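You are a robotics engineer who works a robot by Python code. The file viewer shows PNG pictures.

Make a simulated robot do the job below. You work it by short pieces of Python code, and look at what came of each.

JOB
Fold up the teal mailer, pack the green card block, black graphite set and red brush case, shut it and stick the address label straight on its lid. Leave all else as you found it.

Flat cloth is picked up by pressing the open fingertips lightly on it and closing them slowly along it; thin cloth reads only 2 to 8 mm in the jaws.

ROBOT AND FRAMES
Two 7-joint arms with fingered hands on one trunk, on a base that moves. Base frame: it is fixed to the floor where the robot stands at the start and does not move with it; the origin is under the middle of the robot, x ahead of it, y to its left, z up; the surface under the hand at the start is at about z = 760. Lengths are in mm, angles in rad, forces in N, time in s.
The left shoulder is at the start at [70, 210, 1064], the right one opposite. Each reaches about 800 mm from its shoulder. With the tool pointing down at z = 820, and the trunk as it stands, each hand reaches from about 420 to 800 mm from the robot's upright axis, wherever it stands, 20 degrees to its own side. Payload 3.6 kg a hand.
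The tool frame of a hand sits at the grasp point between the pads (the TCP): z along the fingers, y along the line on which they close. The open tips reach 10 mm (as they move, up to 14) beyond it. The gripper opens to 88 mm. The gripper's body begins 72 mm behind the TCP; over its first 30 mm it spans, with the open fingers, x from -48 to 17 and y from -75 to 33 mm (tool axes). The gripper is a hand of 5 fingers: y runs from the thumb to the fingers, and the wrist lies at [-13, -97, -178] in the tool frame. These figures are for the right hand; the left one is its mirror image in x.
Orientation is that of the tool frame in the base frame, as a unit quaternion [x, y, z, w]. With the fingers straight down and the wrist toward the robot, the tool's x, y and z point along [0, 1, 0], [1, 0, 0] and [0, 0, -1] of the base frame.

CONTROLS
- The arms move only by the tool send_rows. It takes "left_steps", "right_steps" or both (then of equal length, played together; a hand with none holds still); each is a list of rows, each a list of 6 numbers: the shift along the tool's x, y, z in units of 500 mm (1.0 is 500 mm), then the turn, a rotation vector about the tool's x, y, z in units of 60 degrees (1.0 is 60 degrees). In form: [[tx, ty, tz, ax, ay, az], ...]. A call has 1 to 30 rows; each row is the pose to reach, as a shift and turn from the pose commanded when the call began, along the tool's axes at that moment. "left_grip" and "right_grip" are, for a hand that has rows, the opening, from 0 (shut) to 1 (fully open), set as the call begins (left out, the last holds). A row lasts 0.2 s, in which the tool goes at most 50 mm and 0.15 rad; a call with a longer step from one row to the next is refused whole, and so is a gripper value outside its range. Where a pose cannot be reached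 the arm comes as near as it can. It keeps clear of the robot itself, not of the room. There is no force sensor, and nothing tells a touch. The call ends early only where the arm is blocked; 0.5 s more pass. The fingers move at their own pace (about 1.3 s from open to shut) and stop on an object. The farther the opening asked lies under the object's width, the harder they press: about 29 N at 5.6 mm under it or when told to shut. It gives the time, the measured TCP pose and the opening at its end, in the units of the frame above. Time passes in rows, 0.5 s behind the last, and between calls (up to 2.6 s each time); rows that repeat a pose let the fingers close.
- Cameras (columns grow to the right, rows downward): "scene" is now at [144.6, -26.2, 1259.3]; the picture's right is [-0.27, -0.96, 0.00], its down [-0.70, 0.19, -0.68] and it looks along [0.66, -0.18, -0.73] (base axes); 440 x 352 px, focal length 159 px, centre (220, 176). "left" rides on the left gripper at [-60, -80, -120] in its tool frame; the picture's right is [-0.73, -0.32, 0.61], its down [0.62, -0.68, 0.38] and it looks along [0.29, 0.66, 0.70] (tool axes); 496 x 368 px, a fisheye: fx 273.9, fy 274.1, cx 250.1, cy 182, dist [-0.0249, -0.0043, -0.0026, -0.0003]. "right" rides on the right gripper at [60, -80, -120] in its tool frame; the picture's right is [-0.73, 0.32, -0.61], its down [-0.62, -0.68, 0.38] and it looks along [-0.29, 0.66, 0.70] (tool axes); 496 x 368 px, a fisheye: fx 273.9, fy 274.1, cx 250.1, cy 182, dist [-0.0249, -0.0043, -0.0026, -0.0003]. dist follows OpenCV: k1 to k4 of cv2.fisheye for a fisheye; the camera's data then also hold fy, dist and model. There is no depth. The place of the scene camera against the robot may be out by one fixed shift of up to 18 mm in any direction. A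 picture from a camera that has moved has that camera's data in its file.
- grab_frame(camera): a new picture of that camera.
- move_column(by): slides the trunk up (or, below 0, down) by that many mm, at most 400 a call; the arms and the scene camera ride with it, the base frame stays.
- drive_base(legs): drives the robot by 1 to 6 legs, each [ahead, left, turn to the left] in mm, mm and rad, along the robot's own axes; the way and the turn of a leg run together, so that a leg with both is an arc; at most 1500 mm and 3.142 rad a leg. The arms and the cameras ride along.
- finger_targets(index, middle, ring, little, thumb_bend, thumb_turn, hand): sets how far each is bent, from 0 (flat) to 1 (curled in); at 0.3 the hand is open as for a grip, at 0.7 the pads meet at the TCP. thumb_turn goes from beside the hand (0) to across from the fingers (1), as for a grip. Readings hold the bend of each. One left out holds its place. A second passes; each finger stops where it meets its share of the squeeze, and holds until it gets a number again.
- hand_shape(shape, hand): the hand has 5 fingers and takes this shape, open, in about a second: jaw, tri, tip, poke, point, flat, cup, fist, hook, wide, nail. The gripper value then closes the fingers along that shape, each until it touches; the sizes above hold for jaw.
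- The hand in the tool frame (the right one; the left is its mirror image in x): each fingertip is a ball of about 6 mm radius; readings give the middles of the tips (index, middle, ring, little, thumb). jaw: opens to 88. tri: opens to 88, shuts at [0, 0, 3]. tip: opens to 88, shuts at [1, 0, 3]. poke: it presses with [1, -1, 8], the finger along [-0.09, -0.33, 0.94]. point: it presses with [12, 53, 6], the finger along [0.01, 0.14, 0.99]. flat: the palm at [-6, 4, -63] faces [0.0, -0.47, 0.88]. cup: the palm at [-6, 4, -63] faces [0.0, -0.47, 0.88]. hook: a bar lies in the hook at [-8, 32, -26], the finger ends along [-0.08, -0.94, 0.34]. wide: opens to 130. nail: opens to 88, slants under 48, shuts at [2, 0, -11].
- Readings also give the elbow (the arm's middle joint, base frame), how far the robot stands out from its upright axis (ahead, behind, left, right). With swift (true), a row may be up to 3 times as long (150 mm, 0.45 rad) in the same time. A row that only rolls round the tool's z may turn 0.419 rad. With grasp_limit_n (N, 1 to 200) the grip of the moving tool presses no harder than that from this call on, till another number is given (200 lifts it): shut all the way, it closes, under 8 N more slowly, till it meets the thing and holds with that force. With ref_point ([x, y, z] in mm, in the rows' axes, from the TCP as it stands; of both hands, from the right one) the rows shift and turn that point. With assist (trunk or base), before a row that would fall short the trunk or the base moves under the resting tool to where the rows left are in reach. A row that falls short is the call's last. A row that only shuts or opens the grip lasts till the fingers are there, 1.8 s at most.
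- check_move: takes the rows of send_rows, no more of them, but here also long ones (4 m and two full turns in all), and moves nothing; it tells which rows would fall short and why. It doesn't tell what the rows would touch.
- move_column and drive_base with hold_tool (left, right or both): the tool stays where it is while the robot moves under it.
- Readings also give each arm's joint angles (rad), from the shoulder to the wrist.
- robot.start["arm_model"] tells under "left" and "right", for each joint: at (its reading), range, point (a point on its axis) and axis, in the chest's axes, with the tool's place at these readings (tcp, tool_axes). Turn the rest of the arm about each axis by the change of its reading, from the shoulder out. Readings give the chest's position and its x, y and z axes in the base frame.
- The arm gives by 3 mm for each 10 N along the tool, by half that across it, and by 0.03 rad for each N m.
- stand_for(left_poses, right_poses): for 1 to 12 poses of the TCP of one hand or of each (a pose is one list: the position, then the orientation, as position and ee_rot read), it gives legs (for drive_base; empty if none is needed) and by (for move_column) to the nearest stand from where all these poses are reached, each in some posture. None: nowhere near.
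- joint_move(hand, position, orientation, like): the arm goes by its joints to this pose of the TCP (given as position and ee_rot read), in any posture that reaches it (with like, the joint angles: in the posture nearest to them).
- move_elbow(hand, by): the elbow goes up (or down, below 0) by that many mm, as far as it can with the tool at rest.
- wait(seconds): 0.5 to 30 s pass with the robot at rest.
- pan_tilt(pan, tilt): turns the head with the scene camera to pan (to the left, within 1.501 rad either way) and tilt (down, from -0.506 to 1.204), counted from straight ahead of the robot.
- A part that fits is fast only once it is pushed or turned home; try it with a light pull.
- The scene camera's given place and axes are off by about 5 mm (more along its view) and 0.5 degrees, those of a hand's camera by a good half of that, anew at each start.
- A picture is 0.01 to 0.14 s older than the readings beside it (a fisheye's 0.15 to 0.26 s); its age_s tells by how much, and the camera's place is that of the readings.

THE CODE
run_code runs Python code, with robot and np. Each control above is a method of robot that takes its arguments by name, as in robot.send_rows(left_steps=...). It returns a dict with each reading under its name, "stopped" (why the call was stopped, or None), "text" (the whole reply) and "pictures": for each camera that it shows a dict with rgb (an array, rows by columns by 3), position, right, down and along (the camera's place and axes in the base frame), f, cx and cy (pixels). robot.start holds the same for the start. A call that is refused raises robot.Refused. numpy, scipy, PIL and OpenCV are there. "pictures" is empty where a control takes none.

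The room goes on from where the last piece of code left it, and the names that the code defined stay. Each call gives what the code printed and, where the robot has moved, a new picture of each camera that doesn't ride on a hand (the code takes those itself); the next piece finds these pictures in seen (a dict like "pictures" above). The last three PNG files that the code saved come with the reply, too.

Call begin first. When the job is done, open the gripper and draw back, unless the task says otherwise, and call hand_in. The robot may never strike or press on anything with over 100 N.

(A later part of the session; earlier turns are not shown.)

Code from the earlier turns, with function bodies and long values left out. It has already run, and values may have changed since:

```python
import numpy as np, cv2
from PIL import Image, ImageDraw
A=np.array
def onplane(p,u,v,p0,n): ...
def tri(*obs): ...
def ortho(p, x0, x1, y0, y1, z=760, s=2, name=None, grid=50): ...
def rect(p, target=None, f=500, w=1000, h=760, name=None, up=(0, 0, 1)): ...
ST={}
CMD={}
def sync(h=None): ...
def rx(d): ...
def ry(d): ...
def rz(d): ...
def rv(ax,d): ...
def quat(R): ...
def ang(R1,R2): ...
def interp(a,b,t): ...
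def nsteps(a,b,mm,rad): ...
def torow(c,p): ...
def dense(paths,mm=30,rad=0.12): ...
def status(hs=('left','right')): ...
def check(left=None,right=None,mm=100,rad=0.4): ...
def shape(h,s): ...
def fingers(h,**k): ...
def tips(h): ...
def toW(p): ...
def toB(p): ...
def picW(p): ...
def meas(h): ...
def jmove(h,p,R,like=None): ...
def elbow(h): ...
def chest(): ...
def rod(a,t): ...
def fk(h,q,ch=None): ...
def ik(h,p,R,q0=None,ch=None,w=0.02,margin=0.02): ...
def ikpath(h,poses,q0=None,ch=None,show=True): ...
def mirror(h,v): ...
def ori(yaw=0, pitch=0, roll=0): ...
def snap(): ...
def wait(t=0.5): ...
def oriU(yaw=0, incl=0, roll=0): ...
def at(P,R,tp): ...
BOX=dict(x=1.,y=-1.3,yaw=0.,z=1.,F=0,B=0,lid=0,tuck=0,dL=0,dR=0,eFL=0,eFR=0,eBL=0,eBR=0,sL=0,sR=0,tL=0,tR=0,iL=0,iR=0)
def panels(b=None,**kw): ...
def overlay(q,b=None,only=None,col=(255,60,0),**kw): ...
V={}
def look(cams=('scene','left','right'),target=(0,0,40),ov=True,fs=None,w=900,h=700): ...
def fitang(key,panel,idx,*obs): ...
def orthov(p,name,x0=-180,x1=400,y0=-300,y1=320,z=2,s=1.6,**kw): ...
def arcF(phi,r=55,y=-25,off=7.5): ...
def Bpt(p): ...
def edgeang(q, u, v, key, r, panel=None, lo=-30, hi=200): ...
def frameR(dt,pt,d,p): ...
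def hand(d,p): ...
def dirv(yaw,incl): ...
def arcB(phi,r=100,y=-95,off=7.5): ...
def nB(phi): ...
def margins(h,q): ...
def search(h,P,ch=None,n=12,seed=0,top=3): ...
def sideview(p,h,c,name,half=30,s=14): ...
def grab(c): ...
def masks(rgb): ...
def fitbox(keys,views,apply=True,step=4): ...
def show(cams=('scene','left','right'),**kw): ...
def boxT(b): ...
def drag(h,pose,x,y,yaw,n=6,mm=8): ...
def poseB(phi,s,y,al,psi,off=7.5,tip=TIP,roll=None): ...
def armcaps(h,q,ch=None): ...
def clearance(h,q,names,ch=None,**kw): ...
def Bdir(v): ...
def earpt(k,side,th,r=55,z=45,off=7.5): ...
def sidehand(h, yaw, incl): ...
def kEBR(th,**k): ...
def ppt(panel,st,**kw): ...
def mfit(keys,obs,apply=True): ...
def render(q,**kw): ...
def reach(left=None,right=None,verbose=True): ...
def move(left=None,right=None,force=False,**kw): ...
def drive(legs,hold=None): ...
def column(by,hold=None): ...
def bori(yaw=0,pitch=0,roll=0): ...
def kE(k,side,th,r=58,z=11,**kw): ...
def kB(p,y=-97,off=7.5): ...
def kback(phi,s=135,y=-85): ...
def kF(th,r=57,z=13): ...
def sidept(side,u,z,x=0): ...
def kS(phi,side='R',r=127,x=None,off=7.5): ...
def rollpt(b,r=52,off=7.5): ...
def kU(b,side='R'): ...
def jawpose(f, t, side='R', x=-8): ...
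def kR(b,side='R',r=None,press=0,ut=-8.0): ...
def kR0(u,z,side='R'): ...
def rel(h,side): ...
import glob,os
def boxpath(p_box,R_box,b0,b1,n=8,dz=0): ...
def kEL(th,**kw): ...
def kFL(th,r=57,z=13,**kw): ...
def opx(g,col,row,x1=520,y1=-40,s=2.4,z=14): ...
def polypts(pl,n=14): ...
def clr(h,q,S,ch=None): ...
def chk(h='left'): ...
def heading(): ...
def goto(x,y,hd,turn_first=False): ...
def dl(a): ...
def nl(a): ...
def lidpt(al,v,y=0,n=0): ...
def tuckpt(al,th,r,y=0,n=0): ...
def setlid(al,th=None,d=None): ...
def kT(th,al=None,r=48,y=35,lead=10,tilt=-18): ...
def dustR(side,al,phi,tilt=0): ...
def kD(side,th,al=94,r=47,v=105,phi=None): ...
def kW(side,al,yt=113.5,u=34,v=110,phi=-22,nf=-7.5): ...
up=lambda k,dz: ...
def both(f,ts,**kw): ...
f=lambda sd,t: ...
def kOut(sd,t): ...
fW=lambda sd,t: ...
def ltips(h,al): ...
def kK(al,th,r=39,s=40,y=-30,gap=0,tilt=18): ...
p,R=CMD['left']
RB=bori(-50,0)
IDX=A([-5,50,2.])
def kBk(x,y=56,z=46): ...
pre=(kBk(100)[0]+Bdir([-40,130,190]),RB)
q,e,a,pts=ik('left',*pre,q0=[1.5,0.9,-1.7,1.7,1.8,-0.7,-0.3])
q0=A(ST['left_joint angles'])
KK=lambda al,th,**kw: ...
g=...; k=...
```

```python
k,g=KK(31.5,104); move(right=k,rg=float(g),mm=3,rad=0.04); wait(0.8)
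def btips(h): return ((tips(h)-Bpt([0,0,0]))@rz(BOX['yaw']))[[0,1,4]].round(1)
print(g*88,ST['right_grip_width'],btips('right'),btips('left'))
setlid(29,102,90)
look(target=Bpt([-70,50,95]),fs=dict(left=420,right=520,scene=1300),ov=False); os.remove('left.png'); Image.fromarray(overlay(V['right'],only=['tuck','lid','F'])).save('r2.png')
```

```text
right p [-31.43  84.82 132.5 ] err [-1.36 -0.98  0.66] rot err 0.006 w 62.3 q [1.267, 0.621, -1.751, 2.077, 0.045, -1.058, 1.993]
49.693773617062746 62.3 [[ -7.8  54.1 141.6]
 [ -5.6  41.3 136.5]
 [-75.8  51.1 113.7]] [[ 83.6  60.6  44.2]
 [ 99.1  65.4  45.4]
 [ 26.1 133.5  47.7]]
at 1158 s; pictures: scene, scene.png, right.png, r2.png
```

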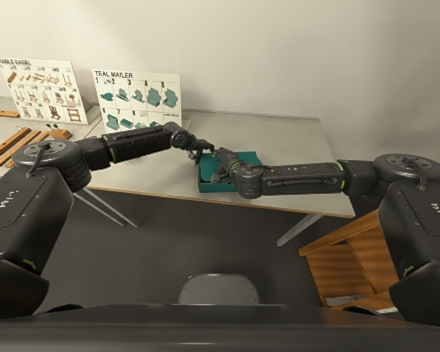

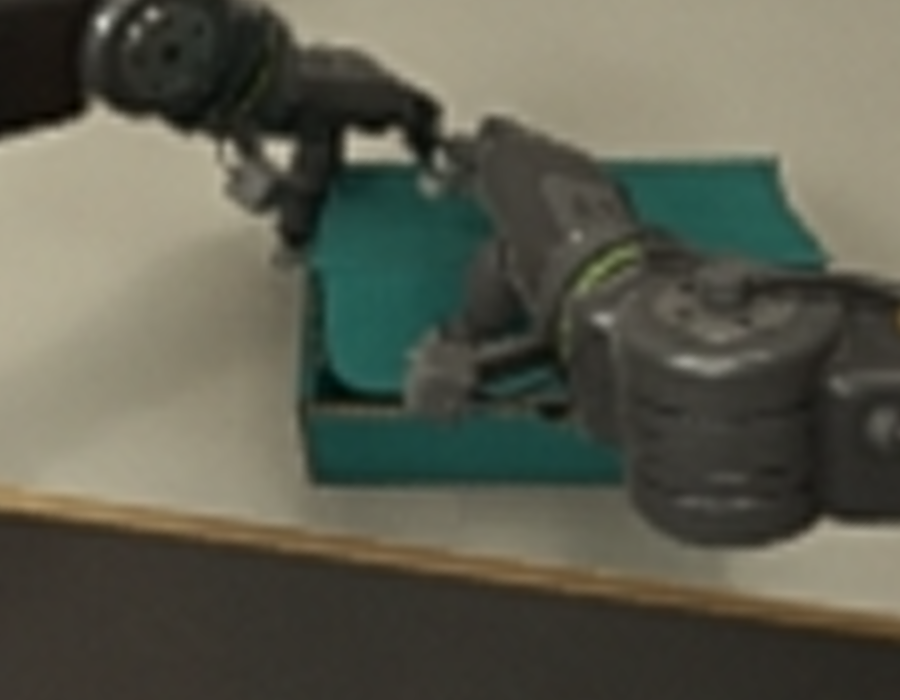

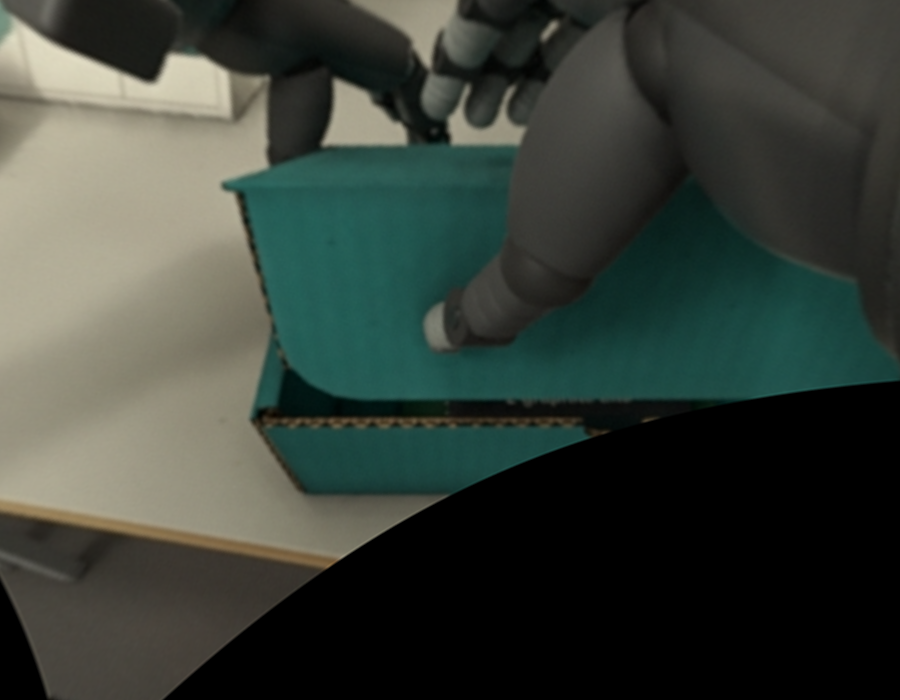

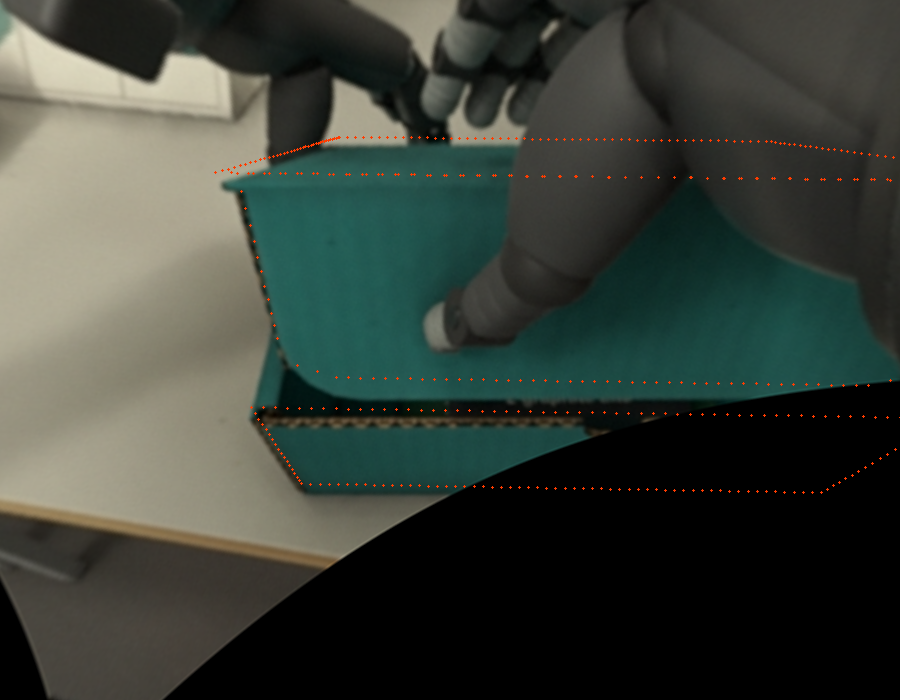

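```python
TH_=A(ST['right_fingertips'][4]); p,R=CMD['right']; T0=p+R@TH_
ay=Bdir([0,1,0])
R1=rv(ay,4.5)@R   # fingers down a little
k1=at(T0+Bdir([6,0,-1]),R1,TH_)
move(right=k1,mm=2,rad=0.03); wait(0.5); print(btips('right'),ST['right_grip_width'])
look(cams=('right',),target=Bpt([-70,50,95]),fs=dict(right=520),ov=False); os.rename('right.png','r0.png')
Hp=Bpt([78,0,73])
def rotH(k,da): Q=rv(ay,-da); return (Hp+Q@(k[0]-Hp),Q@k[1])
print(rotH(k1,9)[0]-k1[0])
move(right=[rotH(k1,d) for d in (2,4,6,8)],mm=3,rad=0.03); wait(0.5); print(btips('right'),ST['right_grip_width'])
look(cams=('right','scene'),target=Bpt([-70,50,85]),fs=dict(right=520,scene=1300),ov=False)
```

```text
right p [-24.06  85.65 129.1 ] err [-1.03 -1.23  0.96] rot err 0.005 w 62.6 q [1.319, 0.609, -1.765, 2.035, 0.166, -1.004, 1.983]
[[  0.3  54.2 136. ]
 [  2.1  41.5 130.7]
 [-70.2  51.6 113.4]] 62.5
[ -6.71  -1.03 -18.09]
right p [-29.47  85.87 113.6 ] err [-0.35 -0.07  1.49] rot err 0.005 w 52.1 q [1.21, 0.611, -1.775, 2.042, -0.108, -1.051, 2.039]
[[-12.   54.6 123.1]
 [ -6.6  42.  117.9]
 [-68.1  51.8  95.4]] 52.1
at 1170 s; pictures: scene, r0.png, right.png, scene.png
```

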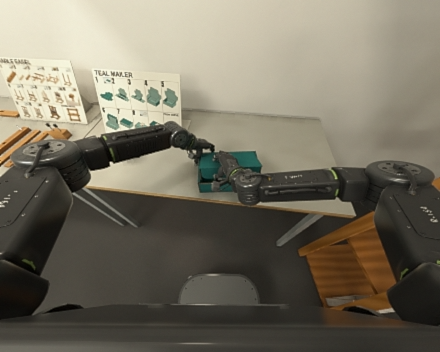

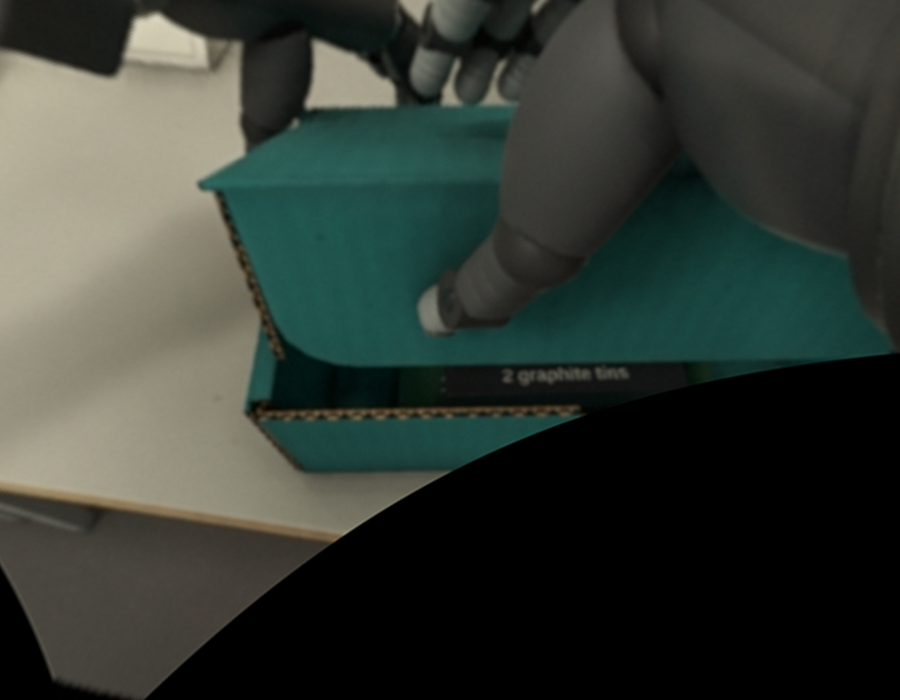

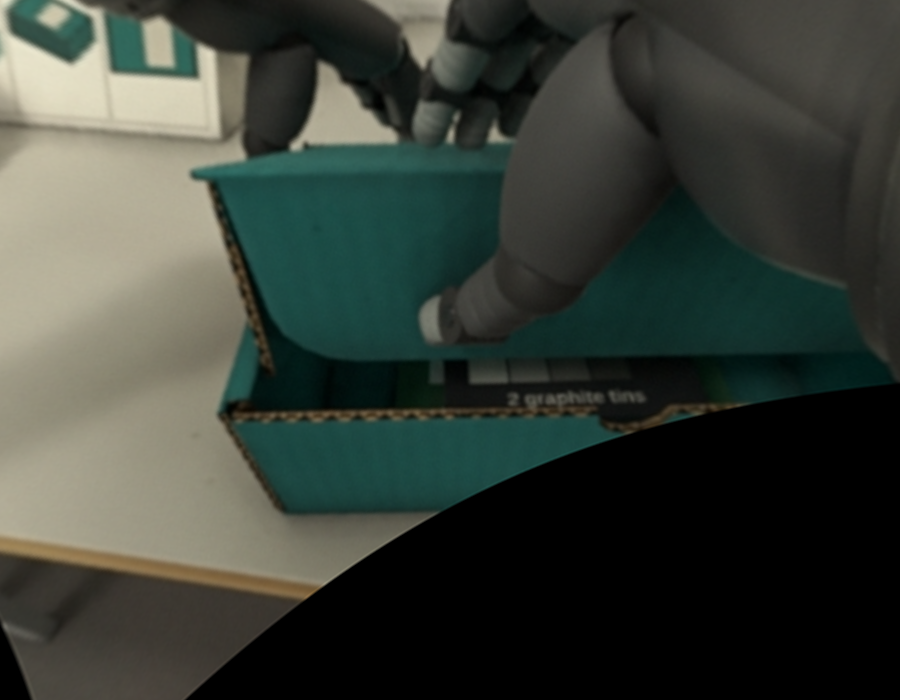

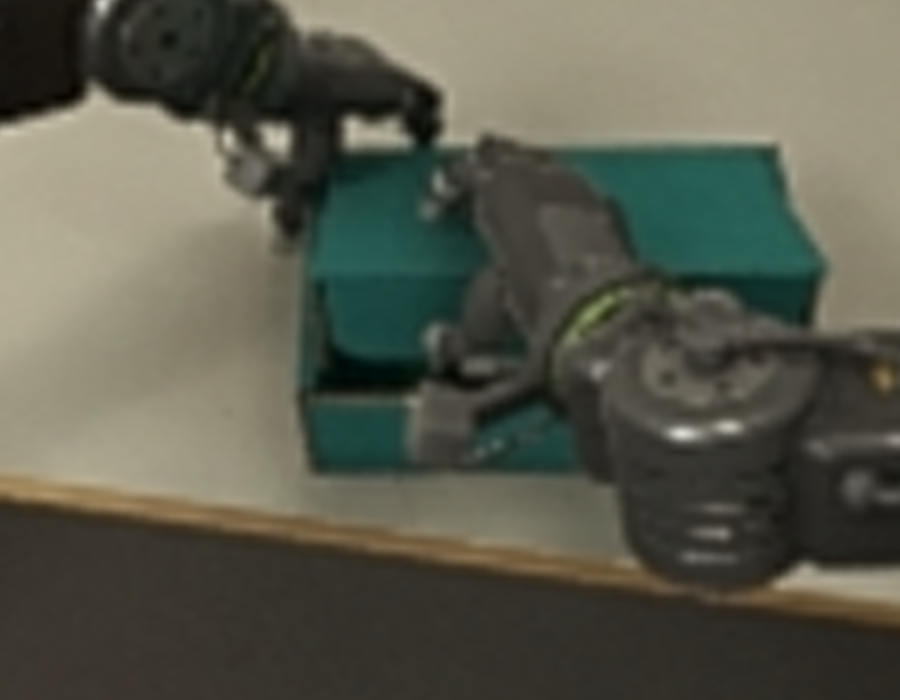

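```python
MID=A(ST['right_fingertips'][1]); p,R=CMD['right']; F0=p+R@MID
def kF2(da,dp):
    Q=rv(ay,-da); return at(Hp+Q@(F0-Hp),rv(ay,dp)@R,MID)
for da,dp in ((3,0),(6,3),(9,7),(11,10)):
    k=kF2(da,dp); print(da,((k[0]+k[1]@A(ST['right_fingertips'][4])-Bpt([0,0,0]))@rz(BOX['yaw'])).round(1))
move(right=[kF2(*t) for t in ((3,0),(6,3),(9,7),(11,10))],mm=2.5,rad=0.03); wait(0.5); print(btips('right'),ST['right_grip_width'])
look(cams=('right','scene'),target=Bpt([-70,50,85]),fs=dict(right=520,scene=1300),ov=False)
```

```text
3 [-70.1  51.9  89.5]
6 [-73.1  51.9  88.2]
9 [-76.   51.9  87.9]
11 [-77.7  51.9  88.1]
right p [-37.83  84.46 102.  ] err [-1.26 -0.34  0.95] rot err 0.016 w 49.9 q [1.251, 0.606, -1.777, 2.026, 0.108, -1.011, 1.998]
[[-20.9  55.3 104.4]
 [-13.   42.7 101.5]
 [-78.5  49.6  87.2]] 52.1
at 1178 s; pictures: scene, right.png, scene.png
```

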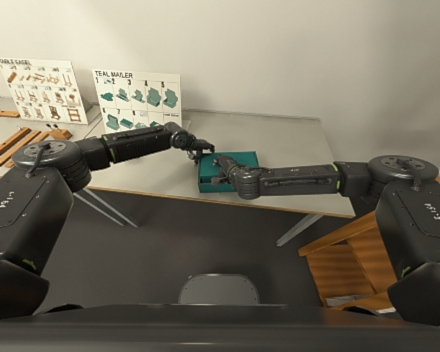

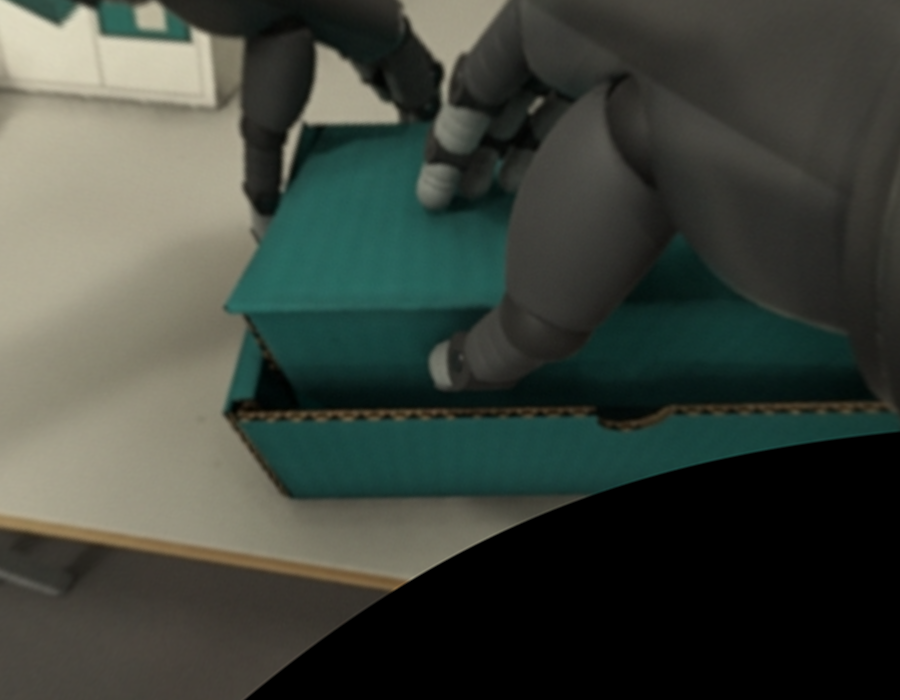

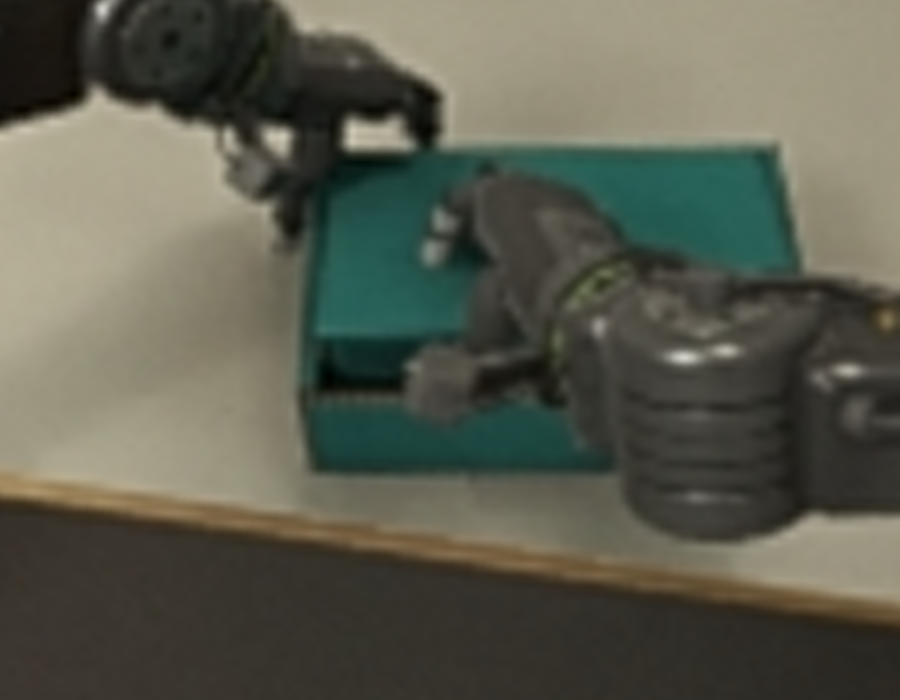

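```python
move(right=(CMD['right'][0]+Bdir([-3,0,1]),CMD['right'][1]),rg=0.75,quiet=True); wait(0.5)
move(right=[(CMD['right'][0]+A([0,0,25]),CMD['right'][1]),(Bpt([-48,10,135]),bori(0,0)@ry(12))],mm=12,quiet=True)
move(right=CMD['right'],rg=0.12,quiet=True); wait(0.6)
look(cams=('right',),target=Bpt([-60,30,85]),fs=dict(right=420),ov=False); os.rename('right.png','r0.png')
RP=bori(0,0)@ry(12)
move(right=[(Bpt([-50,10,112]),RP)],mm=8,quiet=True)
for z in (100,90,84):
    move(right=[(Bpt([-52,10,z]),RP)],mm=4,quiet=True); print(z,meas('right')[0]-CMD['right'][0],btips('right')[:,2])
wait(0.5)
look(cams=('right','left'),target=Bpt([-50,50,75]),fs=dict(right=420,left=300),ov=False)
```

```text
100 [-0.13  0.9   0.6 ] [98.3 95.4 98.3]
90 [ 0.7   0.29 -1.  ] [86.7 83.8 86.6]
84 [-1.23 -0.56  1.4 ] [83.1 80.2 83.1]
at 1200 s; pictures: scene, r0.png, right.png, left.png
```

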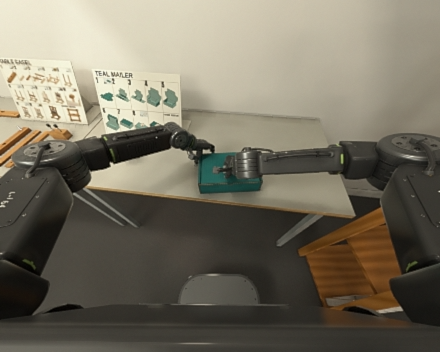

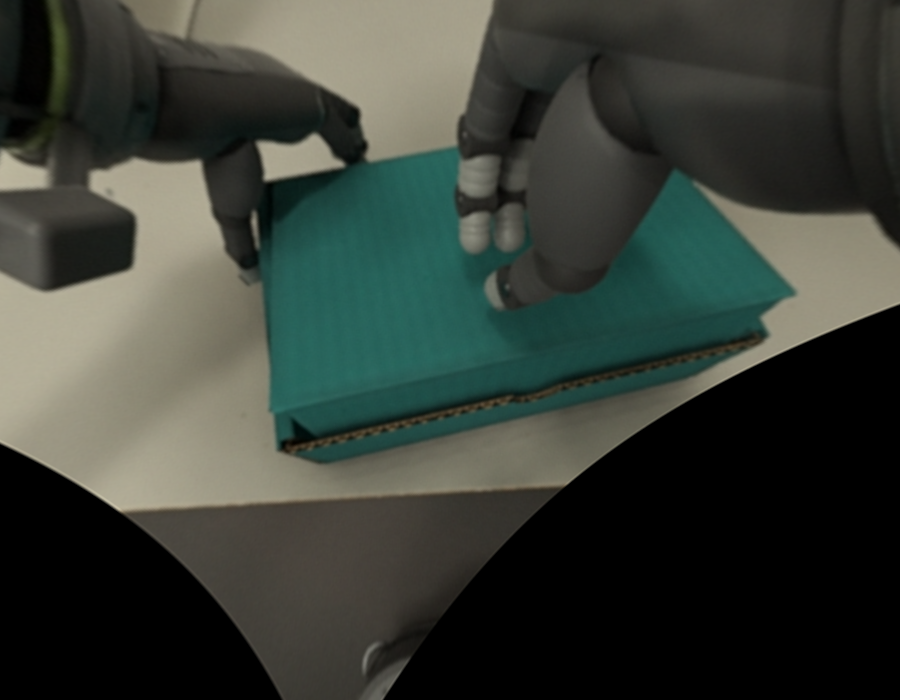

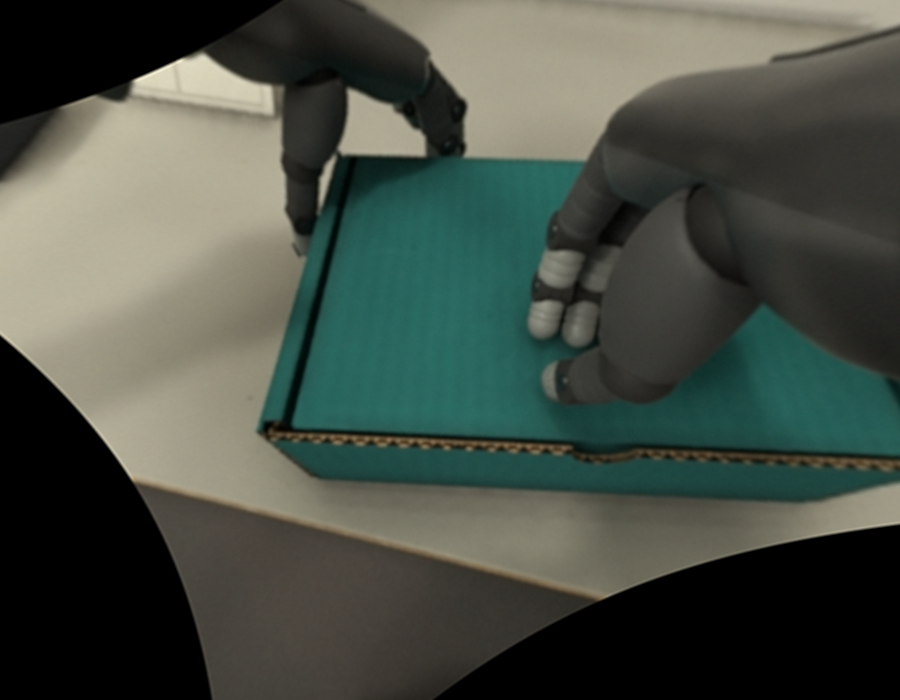

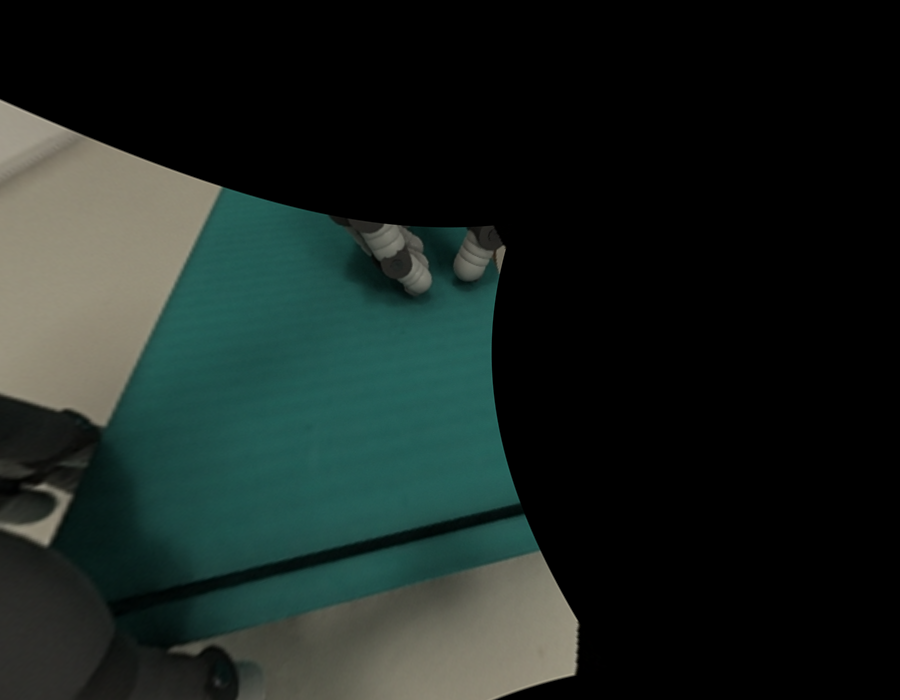

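```python
for z in (82,80):
    move(right=[(Bpt([-52,10,z]),RP)],mm=2,quiet=True); print(z,meas('right')[0]-CMD['right'][0],btips('right')[:,2])
move(right=[(Bpt([-52,10,100]),RP),(Bpt([-50,-40,150]),RP),(Bpt([-20,-230,130]),bori(70,20))],left=[kBk(95,y=62),kBk(100,y=75,z=130),(Bpt([-20,240,130]),bori(-70,20))],mm=15,rg=0.8,quiet=True)
wait(2)
setlid(0,88,90)
look(target=Bpt([0,0,60]),fs=dict(right=700,left=700,scene=1300),ov=False)
```

```text
82 [-0.32  0.22 -1.2 ] [78.5 76.8 78.4]
80 [0.17 0.16 0.5 ] [78.2 76.5 78.1]
at 1216 s; pictures: scene, scene.png, left.png, right.png
```

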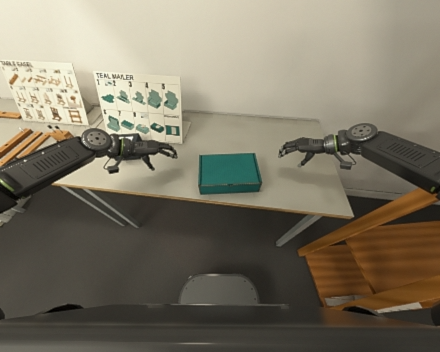

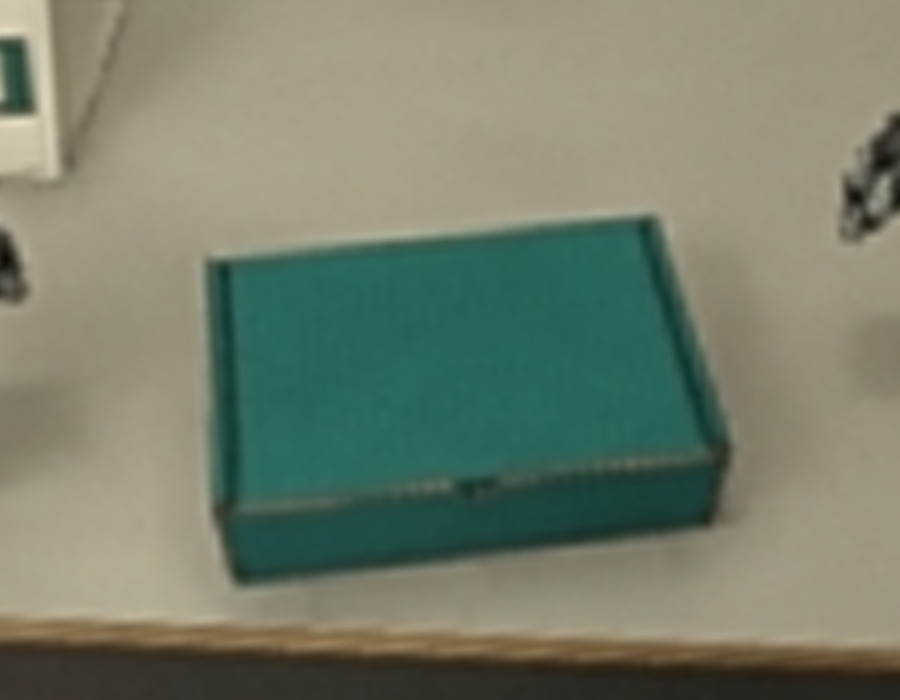

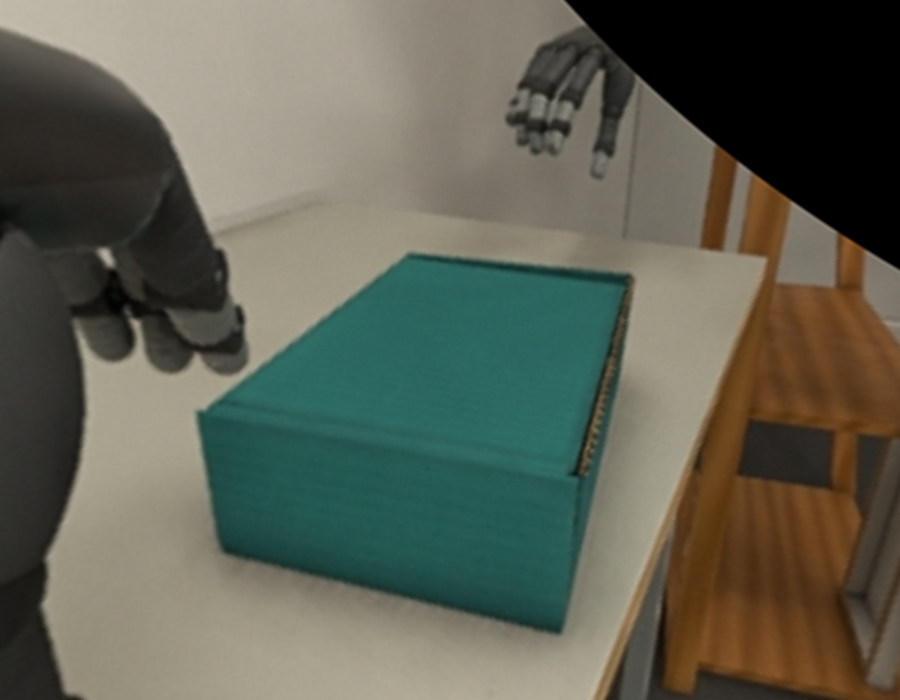

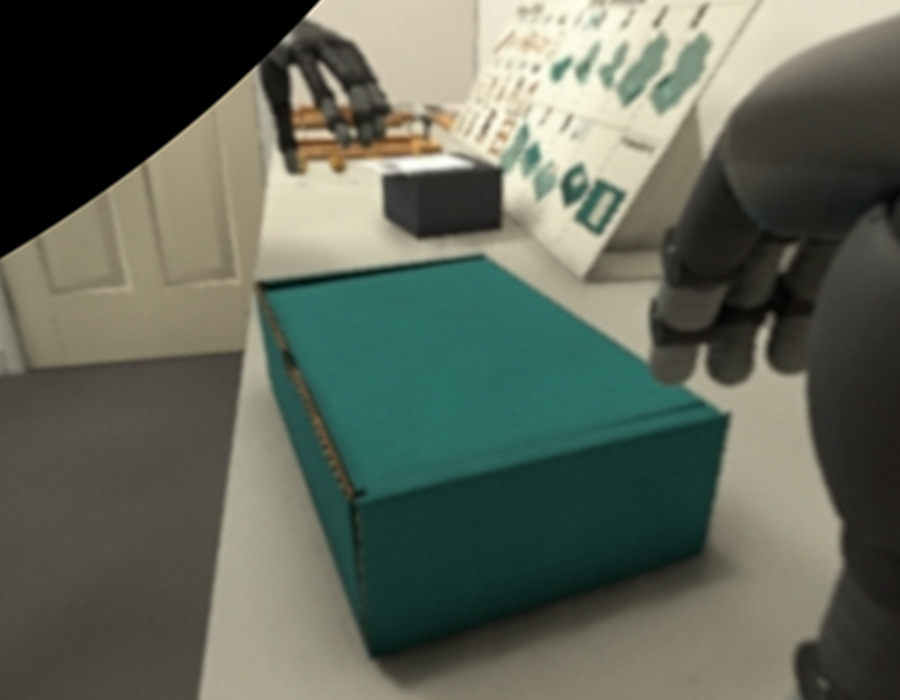

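```python
fitbox(['x','y','yaw'],[V['left'],V['scene'],V['right']])
move(left=(A([-70,270,210]),ori(-35,15)),right=(A([-50,-200,210]),ori(60,15)),quiet=True)
goto(-530,270,8)
status()
move(left=(A([10,585,190]),ori(10,0)),quiet=True); wait(0.5)
d1=grab('left')
move(left=(A([0,520,140]),ori(35,25)),quiet=True); wait(0.5)
d2=grab('left')
D1=rect(d1,target=[80,535,70],f=700,w=1000,h=760,name='d1.png'); D2=rect(d2,target=[80,535,70],f=650,w=1000,h=760,name='d2.png')
ortho(d1,-20,200,420,660,z=76,s=3.6,grid=20,name='o1.png')
```

```text
{'x': 12.2, 'y': 41.0, 'yaw': 10.4} 11123
drive None chest [-531.76  271.72  399.5 ] heading 7.7
left p [-69.05 536.6  211.  ] err [0. 0. 0.] rot err 0.000 w 81.2 q [1.29, 1.286, -1.396, 2.122, 1.325, -0.628, 0.161]
right p [-43.86  66.6  209.9 ] err [0. 0. 0.] rot err 0.000 w 72.8 q [1.405, 1.51, -1.541, 2.051, 2.002, -0.642, -0.654]
at 1232 s; pictures: scene, d1.png, d2.png, o1.png
```

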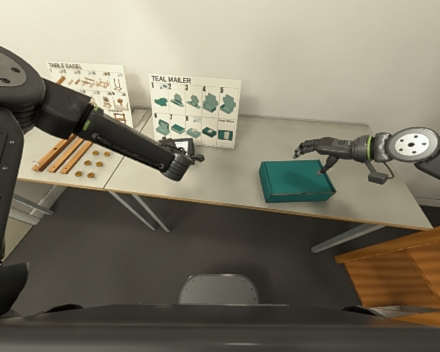

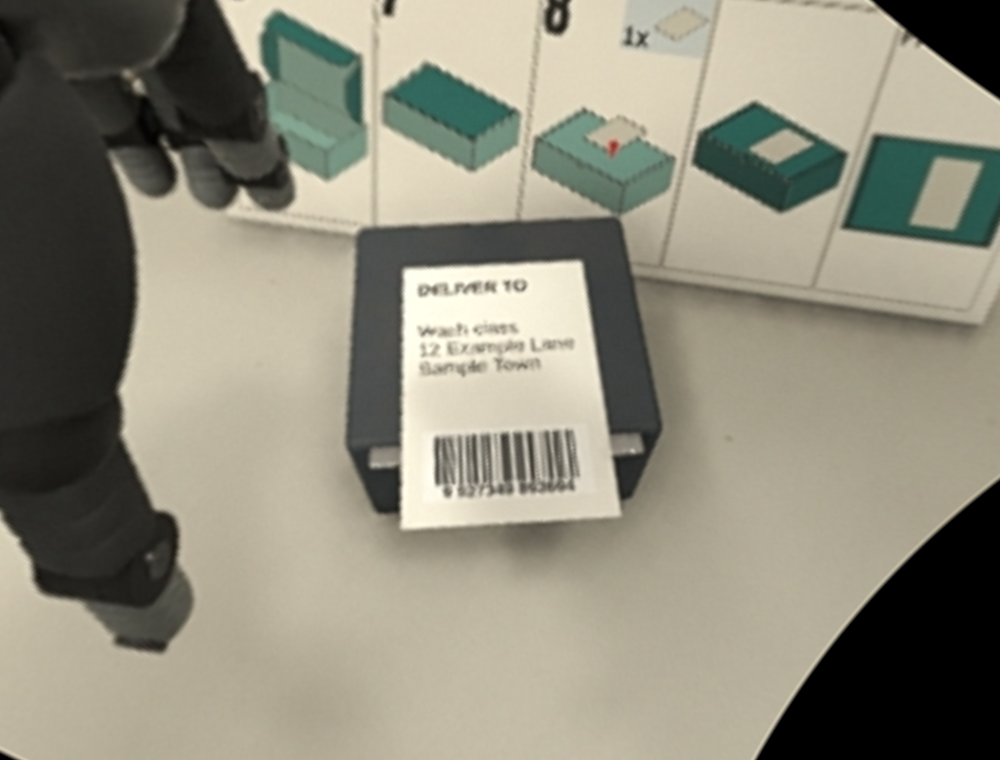

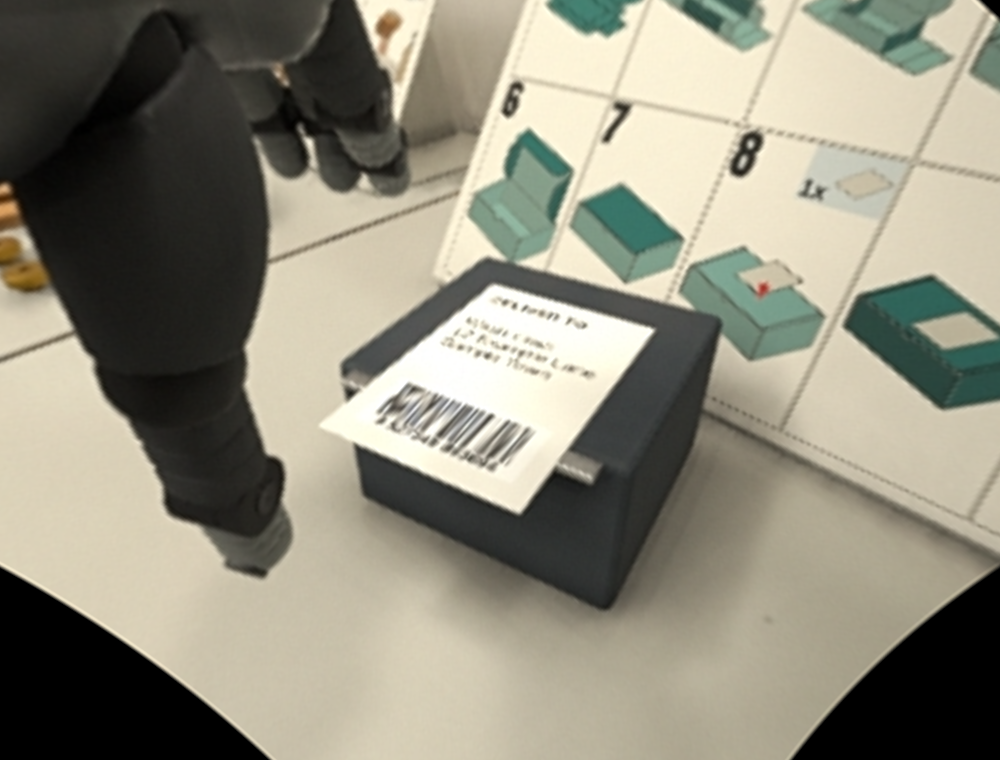

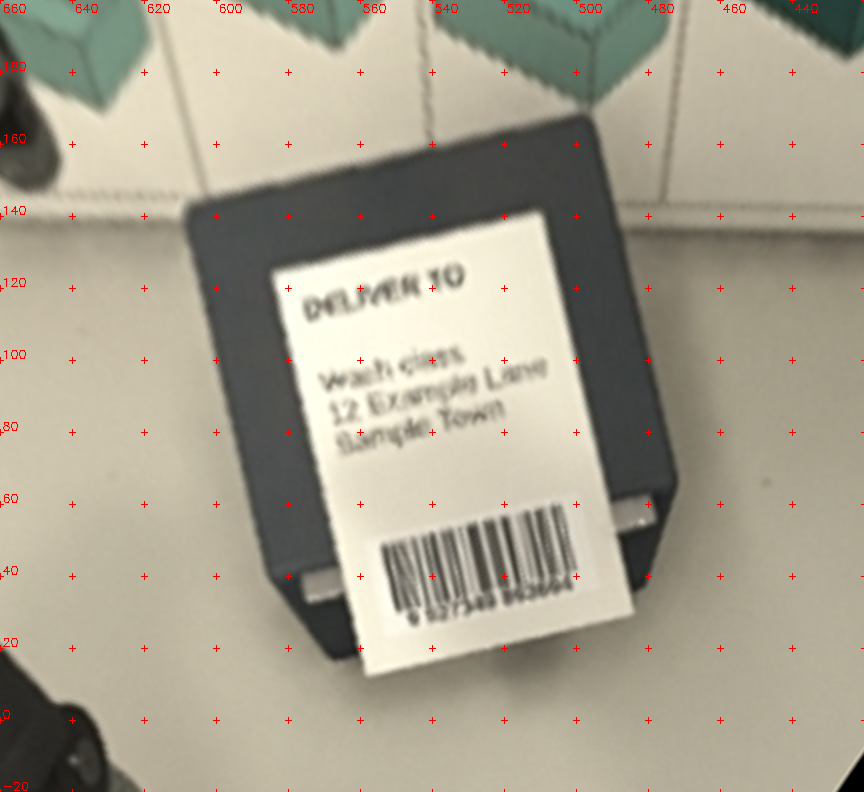

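```python
LC={}
for n,a,b in [('fl',(403,267),(494,283)),('fr',(582,260),(657,328)),('nl',(401,529),(319,427)),('nr',(621,516),(519,514)),('bar r',(642,451),(592,484)),('bot r',(630,500),(605,608))]:
    X,e=tri((D1,*a),(D2,*b)); LC[n]=X; print(n,X,e)
LY=13.0; LN=A([21.1,521.2,76.])
def Lpt(s,t=0,z=0): return LN+rz(LY)@A([s,t,z])
ch=chest()
for name,Rf in (('palm-down 65',lambda y:ori(y,65)),('palm-up 5',lambda y:oriU(y,5))):
    print('==',name)
    out=search('left',[(Lpt(-40),Rf(LY)),(Lpt(10),Rf(LY)),(Lpt(-20,0,60),Rf(LY))],ch=ch,n=10,top=2)
```

```text
fl [127.84 584.99  73.69] [1.1, 1.1]
fr [144.21 508.93  74.27] [1.2, 1.2]
nl [ 14.71 558.46  72.76] [1.4, 1.4]
nr [ 31.34 483.17  74.14] [1.1, 1.1]
bar r [ 58.95 477.14  70.29] [0.6, 0.6]
bot r [ 66.71 471.05   3.57] [1.6, 1.6]
== palm-down 65
margin 0.65
    [ 0.    0.4  -0.57  1.72  1.51  0.73 -1.22] elb [-482.  597.  110.] wr [-218.  479.   63.]
    [ 0.14  0.35 -0.56  1.56  1.5   0.67 -1.17] elb [-440.  590.  112.] wr [-169.  490.   63.]
    [ 0.05  0.4  -0.51  1.87  1.77  0.66 -1.52] elb [-467.  599.  112.] wr [-198.  484.  123.]
margin 0.60
    [ 0.05  0.46 -0.67  1.72 -1.57 -0.81  1.91] elb [-471.  615.  118.] wr [-218.  479.   63.]
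    [ 0.18  0.41 -0.66  1.56 -1.56 -0.75  1.97] elb [-432.  606.  120.] wr [-169.  490.   63.]
    [ 0.1   0.47 -0.59  1.87 -1.33 -0.75  1.65] elb [-458.  619.  121.] wr [-198.  484.  123.]
== palm-up 5
margin 0.14
    [ 1.01  0.77 -1.62  1.98  0.15 -1.27 -1.52] elb [-316.  708.  269.] wr [-179.  462.  188.]
    [ 1.14  0.71 -1.71  1.8   0.24 -1.14 -1.52] elb [-290.  696.  291.] wr [-131.  473.  188.]
    [ 1.48  0.74 -1.98  2.03  0.39 -1.23 -1.35] elb [-277.  708.  365.] wr [-160.  466.  248.]
margin 0.06
    [ 0.22  0.43 -0.62  1.98 -0.11 -1.29 -2.31] elb [-422.  614.  126.] wr [-179.  462.  188.]
    [ 0.39  0.45 -0.68  1.8  -0.02 -1.23 -2.28] elb [-379.  622.  145.] wr [-131.  473.  188.]
    [ 0.97  0.78 -1.37  2.03  0.27 -1.36 -1.73] elb [-321.  710.  269.] wr [-160.  466.  248.]
at 1232 s; pictures: none, as the robot has not moved
```

```python
LN=A([22.5,521,74.3]); LY=12.8
chp=(A([-540,-30,400.]),rz(9))
out=ikpath('left',[(Bpt([-45,0,150]),bori(0,70)),(Bpt([-45,0,100]),bori(0,78))],q0=[0.05,0.46,-0.67,1.72,-1.57,-0.81,1.91],ch=chp)
RL=ori(LY,70)
shape('left','tri')
P=[(Lpt(-45,0,95),ori(20,40)),(Lpt(-40,0,60),RL),(Lpt(-30,0,1),RL)]
out=ikpath('left',P); print(reach(left=P))
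move(left=P[:2],lg=0.35,mm=20,quiet=True); move(left=P[2],mm=12); wait(0.5)
print(ST['left_fingertips'],elbow('left'))
d1=grab('left'); D1=rect(d1,target=Lpt(10),f=700,w=1000,h=760,name='d1.png')
move(right=(A([-20,280,150]),ori(95,25)),quiet=True); wait(0.5)
d2=grab('right'); D2=rect(d2,target=Lpt(0),f=1100,w=1000,h=760,name='d2.png')
```

```text
[-32.  33. 153.] e 0.0 a 0.00 q [ 0.13  0.09 -0.87  1.74 -1.65 -0.9   1.57] elb [-450.  202.   98.] wr [-231.    9.  123.]
[-32.  33. 103.] e 0.0 a 0.00 q [ 0.16  0.08 -0.92  1.45 -1.97 -1.04  1.97] elb [-441.  201.   99.] wr [-225.   10.   45.]
left tri [0.32, 0.3, 0.93, 0.92, 0.36, 0.97] [[-7.7, 45.3, 2.4], [8.5, 49.6, 2.9], [21.4, -6.4, -43.4], [30.6, -7.6, -46.6], [0.3, -50.0, 1.4]]
[-21. 511. 169.] e 11.7 a 0.12 q [ 1.95  0.55 -2.55  2.17  0.12 -1.39  2.39] elb [-255.  671.  477.] wr [-190.  482.  263.]
[-17. 512. 134.] e 0.0 a 0.00 q [ 0.46  0.74 -1.2   1.86 -1.27 -1.23  1.91] elb [-400.  692.  185.] wr [-215.  480.  104.]
[ -7. 514.  75.] e 0.0 a 0.00 q [ 0.26  0.57 -0.97  1.61 -1.53 -1.06  2.06] elb [-427.  647.  142.] wr [-205.  482.   45.]
left hand would fall short: row 1, 2, 3, 4, 5, 6, 7, 8, 9 (row 1: joint 3, 6 at its end (1 is at the shoulder); short by 5.0 mm and 0.052 rad; another posture of the arm reaches the last pose; with assist the robot looks for a place from which the rows are in reach)
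False
left hand would fall short: row 1, 2, 3, 4, 5, 6, 7 (row 1: joint 3, 6 at its end (1 is at the shoulder); short by 5.0 mm and 0.052 rad; another posture of the arm reaches the last pose; with assist the robot looks for a place from which the rows are in reach)
Traceback (most recent call last):
  File "code195", line 8, in <module>
    move(left=P[:2],lg=0.35,mm=20,quiet=True); move(left=P[2],mm=12); wait(0.5)
    ~~~~^^^^^^^^^^^^^^^^^^^^^^^^^^^^^^^^^^^^^
RuntimeError: not in reach; nothing moved
at 1236 s; pictures: scene
```

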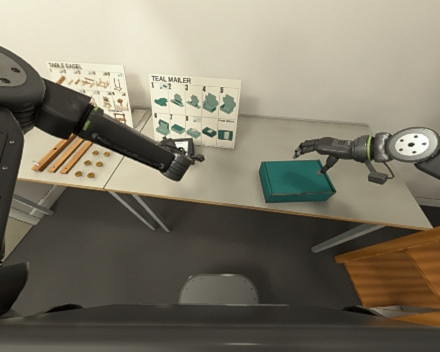

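```python
move(left=[(A([-10,560,220]),ori(5,10))],lg=0.35,quiet=True)
pre=(Lpt(-60,0,120),RL)
q,e,a,pts=ik('left',*pre,q0=[0.2,0.55,-0.7,2.0,-1.3,-0.9,1.7]); print(q,e)
q0=A(ST['left_joint angles']); print(q0,[fk('left',q0+(q-q0)*t)[0].round().tolist() for t in np.linspace(0,1,7)])
```

```text
[ 0.07  0.55 -0.63  2.09 -1.3  -0.86  1.56] 0.00037291137255530846
[ 2.22  0.84 -2.47  2.05  0.81 -0.76  1.56] [[-13.0, 561.0, 220.0], [1.0, 465.0, 190.0], [0.0, 380.0, 186.0], [-2.0, 334.0, 203.0], [0.0, 344.0, 222.0], [-4.0, 409.0, 221.0], [-36.0, 508.0, 194.0]]
at 1240 s; pictures: scene
```

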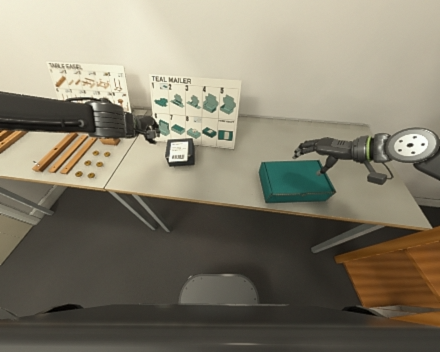

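```python
jmove('left',*pre,like=q)
move(left=[(Lpt(-40,0,50),RL)],mm=20,quiet=True); move(left=P[2],mm=12); wait(0.5)
print(ST['left_fingertips'],elbow('left'))
d1=grab('left'); D1=rect(d1,target=Lpt(10),f=700,w=1000,h=760,name='d1.png')
move(right=(A([0,260,150]),ori(90,25)),quiet=True); wait(0.5)
d2=grab('right'); D2=rect(d2,target=Lpt(0),f=1100,w=1000,h=760,name='d2.png')
```

```text
left p [-36.3 507.7 194.8] err [-0.29 -0.01  0.5 ] rot err 0.008 w 31.0 q [0.393, 0.796, -1.063, 2.103, -1.176, -1.201, 1.698]
left p [ -6.31 513.88  76.5 ] err [ 0.44 -0.48  1.2 ] rot err 0.006 w 31.0 q [0.363, 0.627, -1.124, 1.621, -1.438, -1.161, 2.066]
[[-8.0, 21.1, 2.8], [8.2, 21.3, 1.8], [20.9, -5.6, -45.3], [30.6, -7.1, -51.2], [0.4, -21.2, 3.0]] [-408.74  661.14  156.1 ]
at 1249 s; pictures: scene, d1.png, d2.png
```

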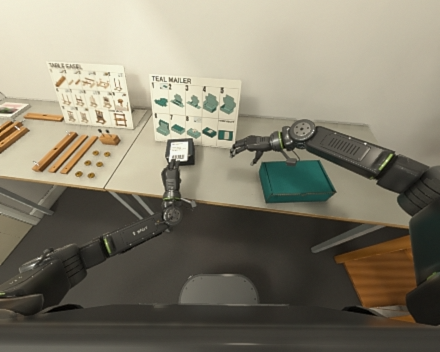

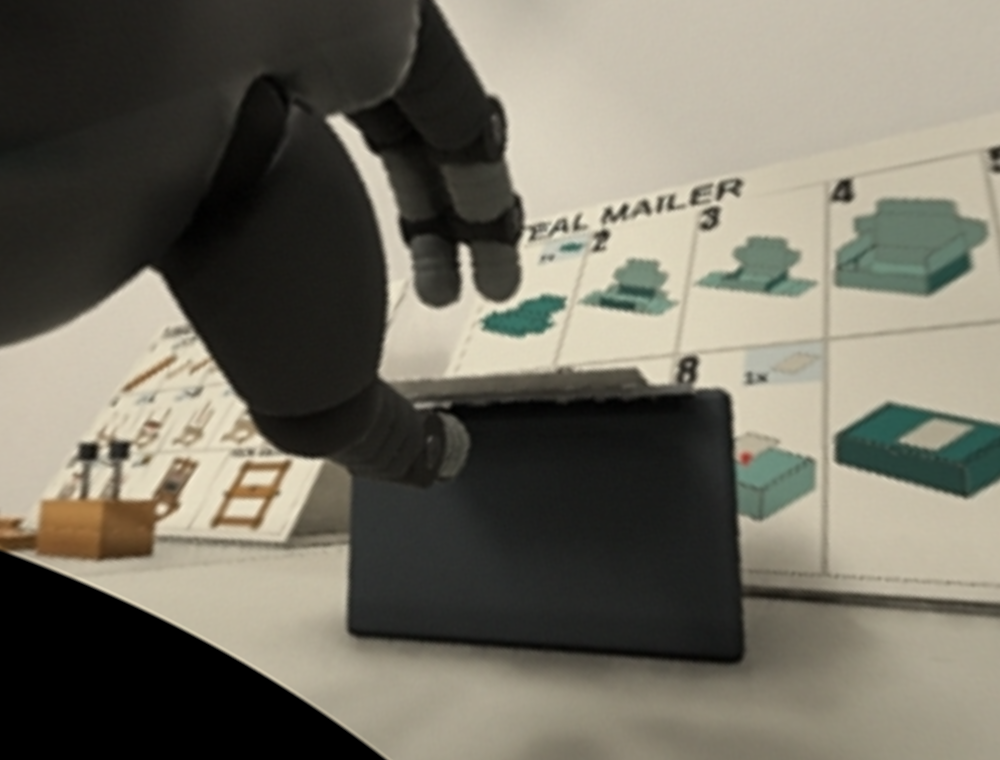

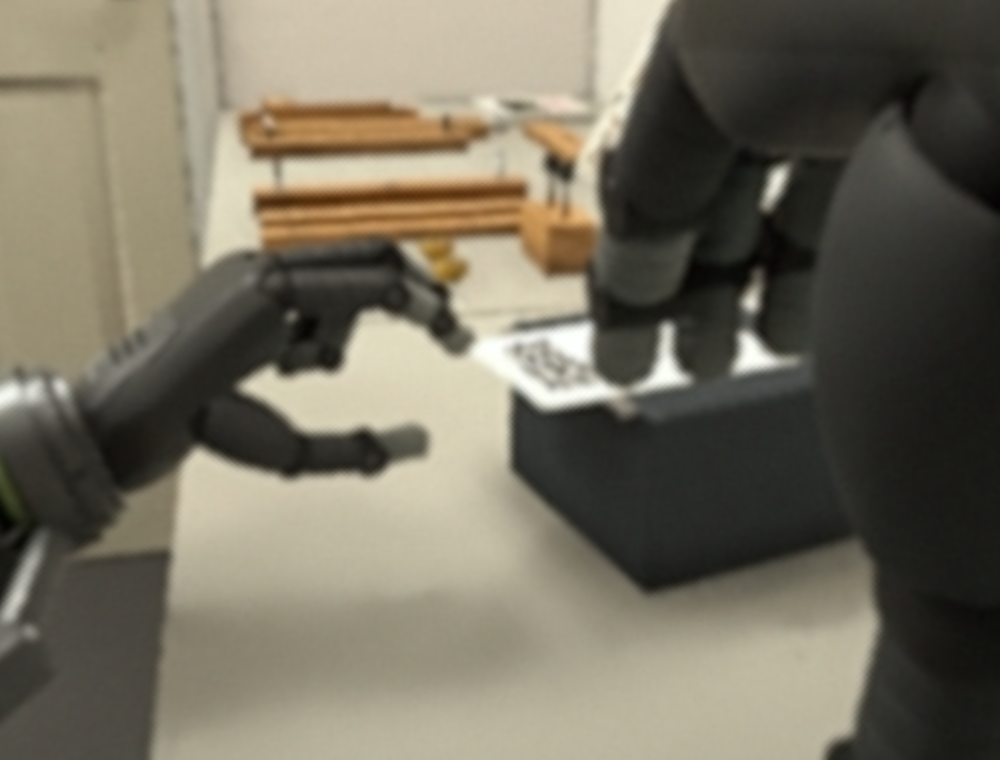

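```python
X=onplane(D1,638,368,Lpt(0),rz(LY)@A([1,0,0])); print('near-right corner',X,(X-LN)@rz(LY))
zl=X[2]-LN[2]
move(left=(Lpt(9.5,0,zl+1),RL),mm=8); wait(0.5)
d1=grab('left'); D1=rect(d1,target=Lpt(20),f=700,w=1000,h=760,name='d1.png')
print((tips('left')-LN)@rz(LY))
```

```text
near-right corner [ 31.09 483.19  73.71] [  0.   -38.77  -0.59]
left p [ 31.61 524.34  74.8 ] err [-0.15  1.23  0.09] rot err 0.005 w 31.0 q [0.443, 0.574, -1.115, 1.485, -1.428, -1.098, 2.124]
[[ 19.56  -7.07  19.4 ]
 [ 18.74   9.13  19.98]
 [-34.73  22.01  11.1 ]
 [-40.76  31.72  11.76]
 [  5.12   1.49 -20.33]]
at 1251 s; pictures: scene, d1.png
```

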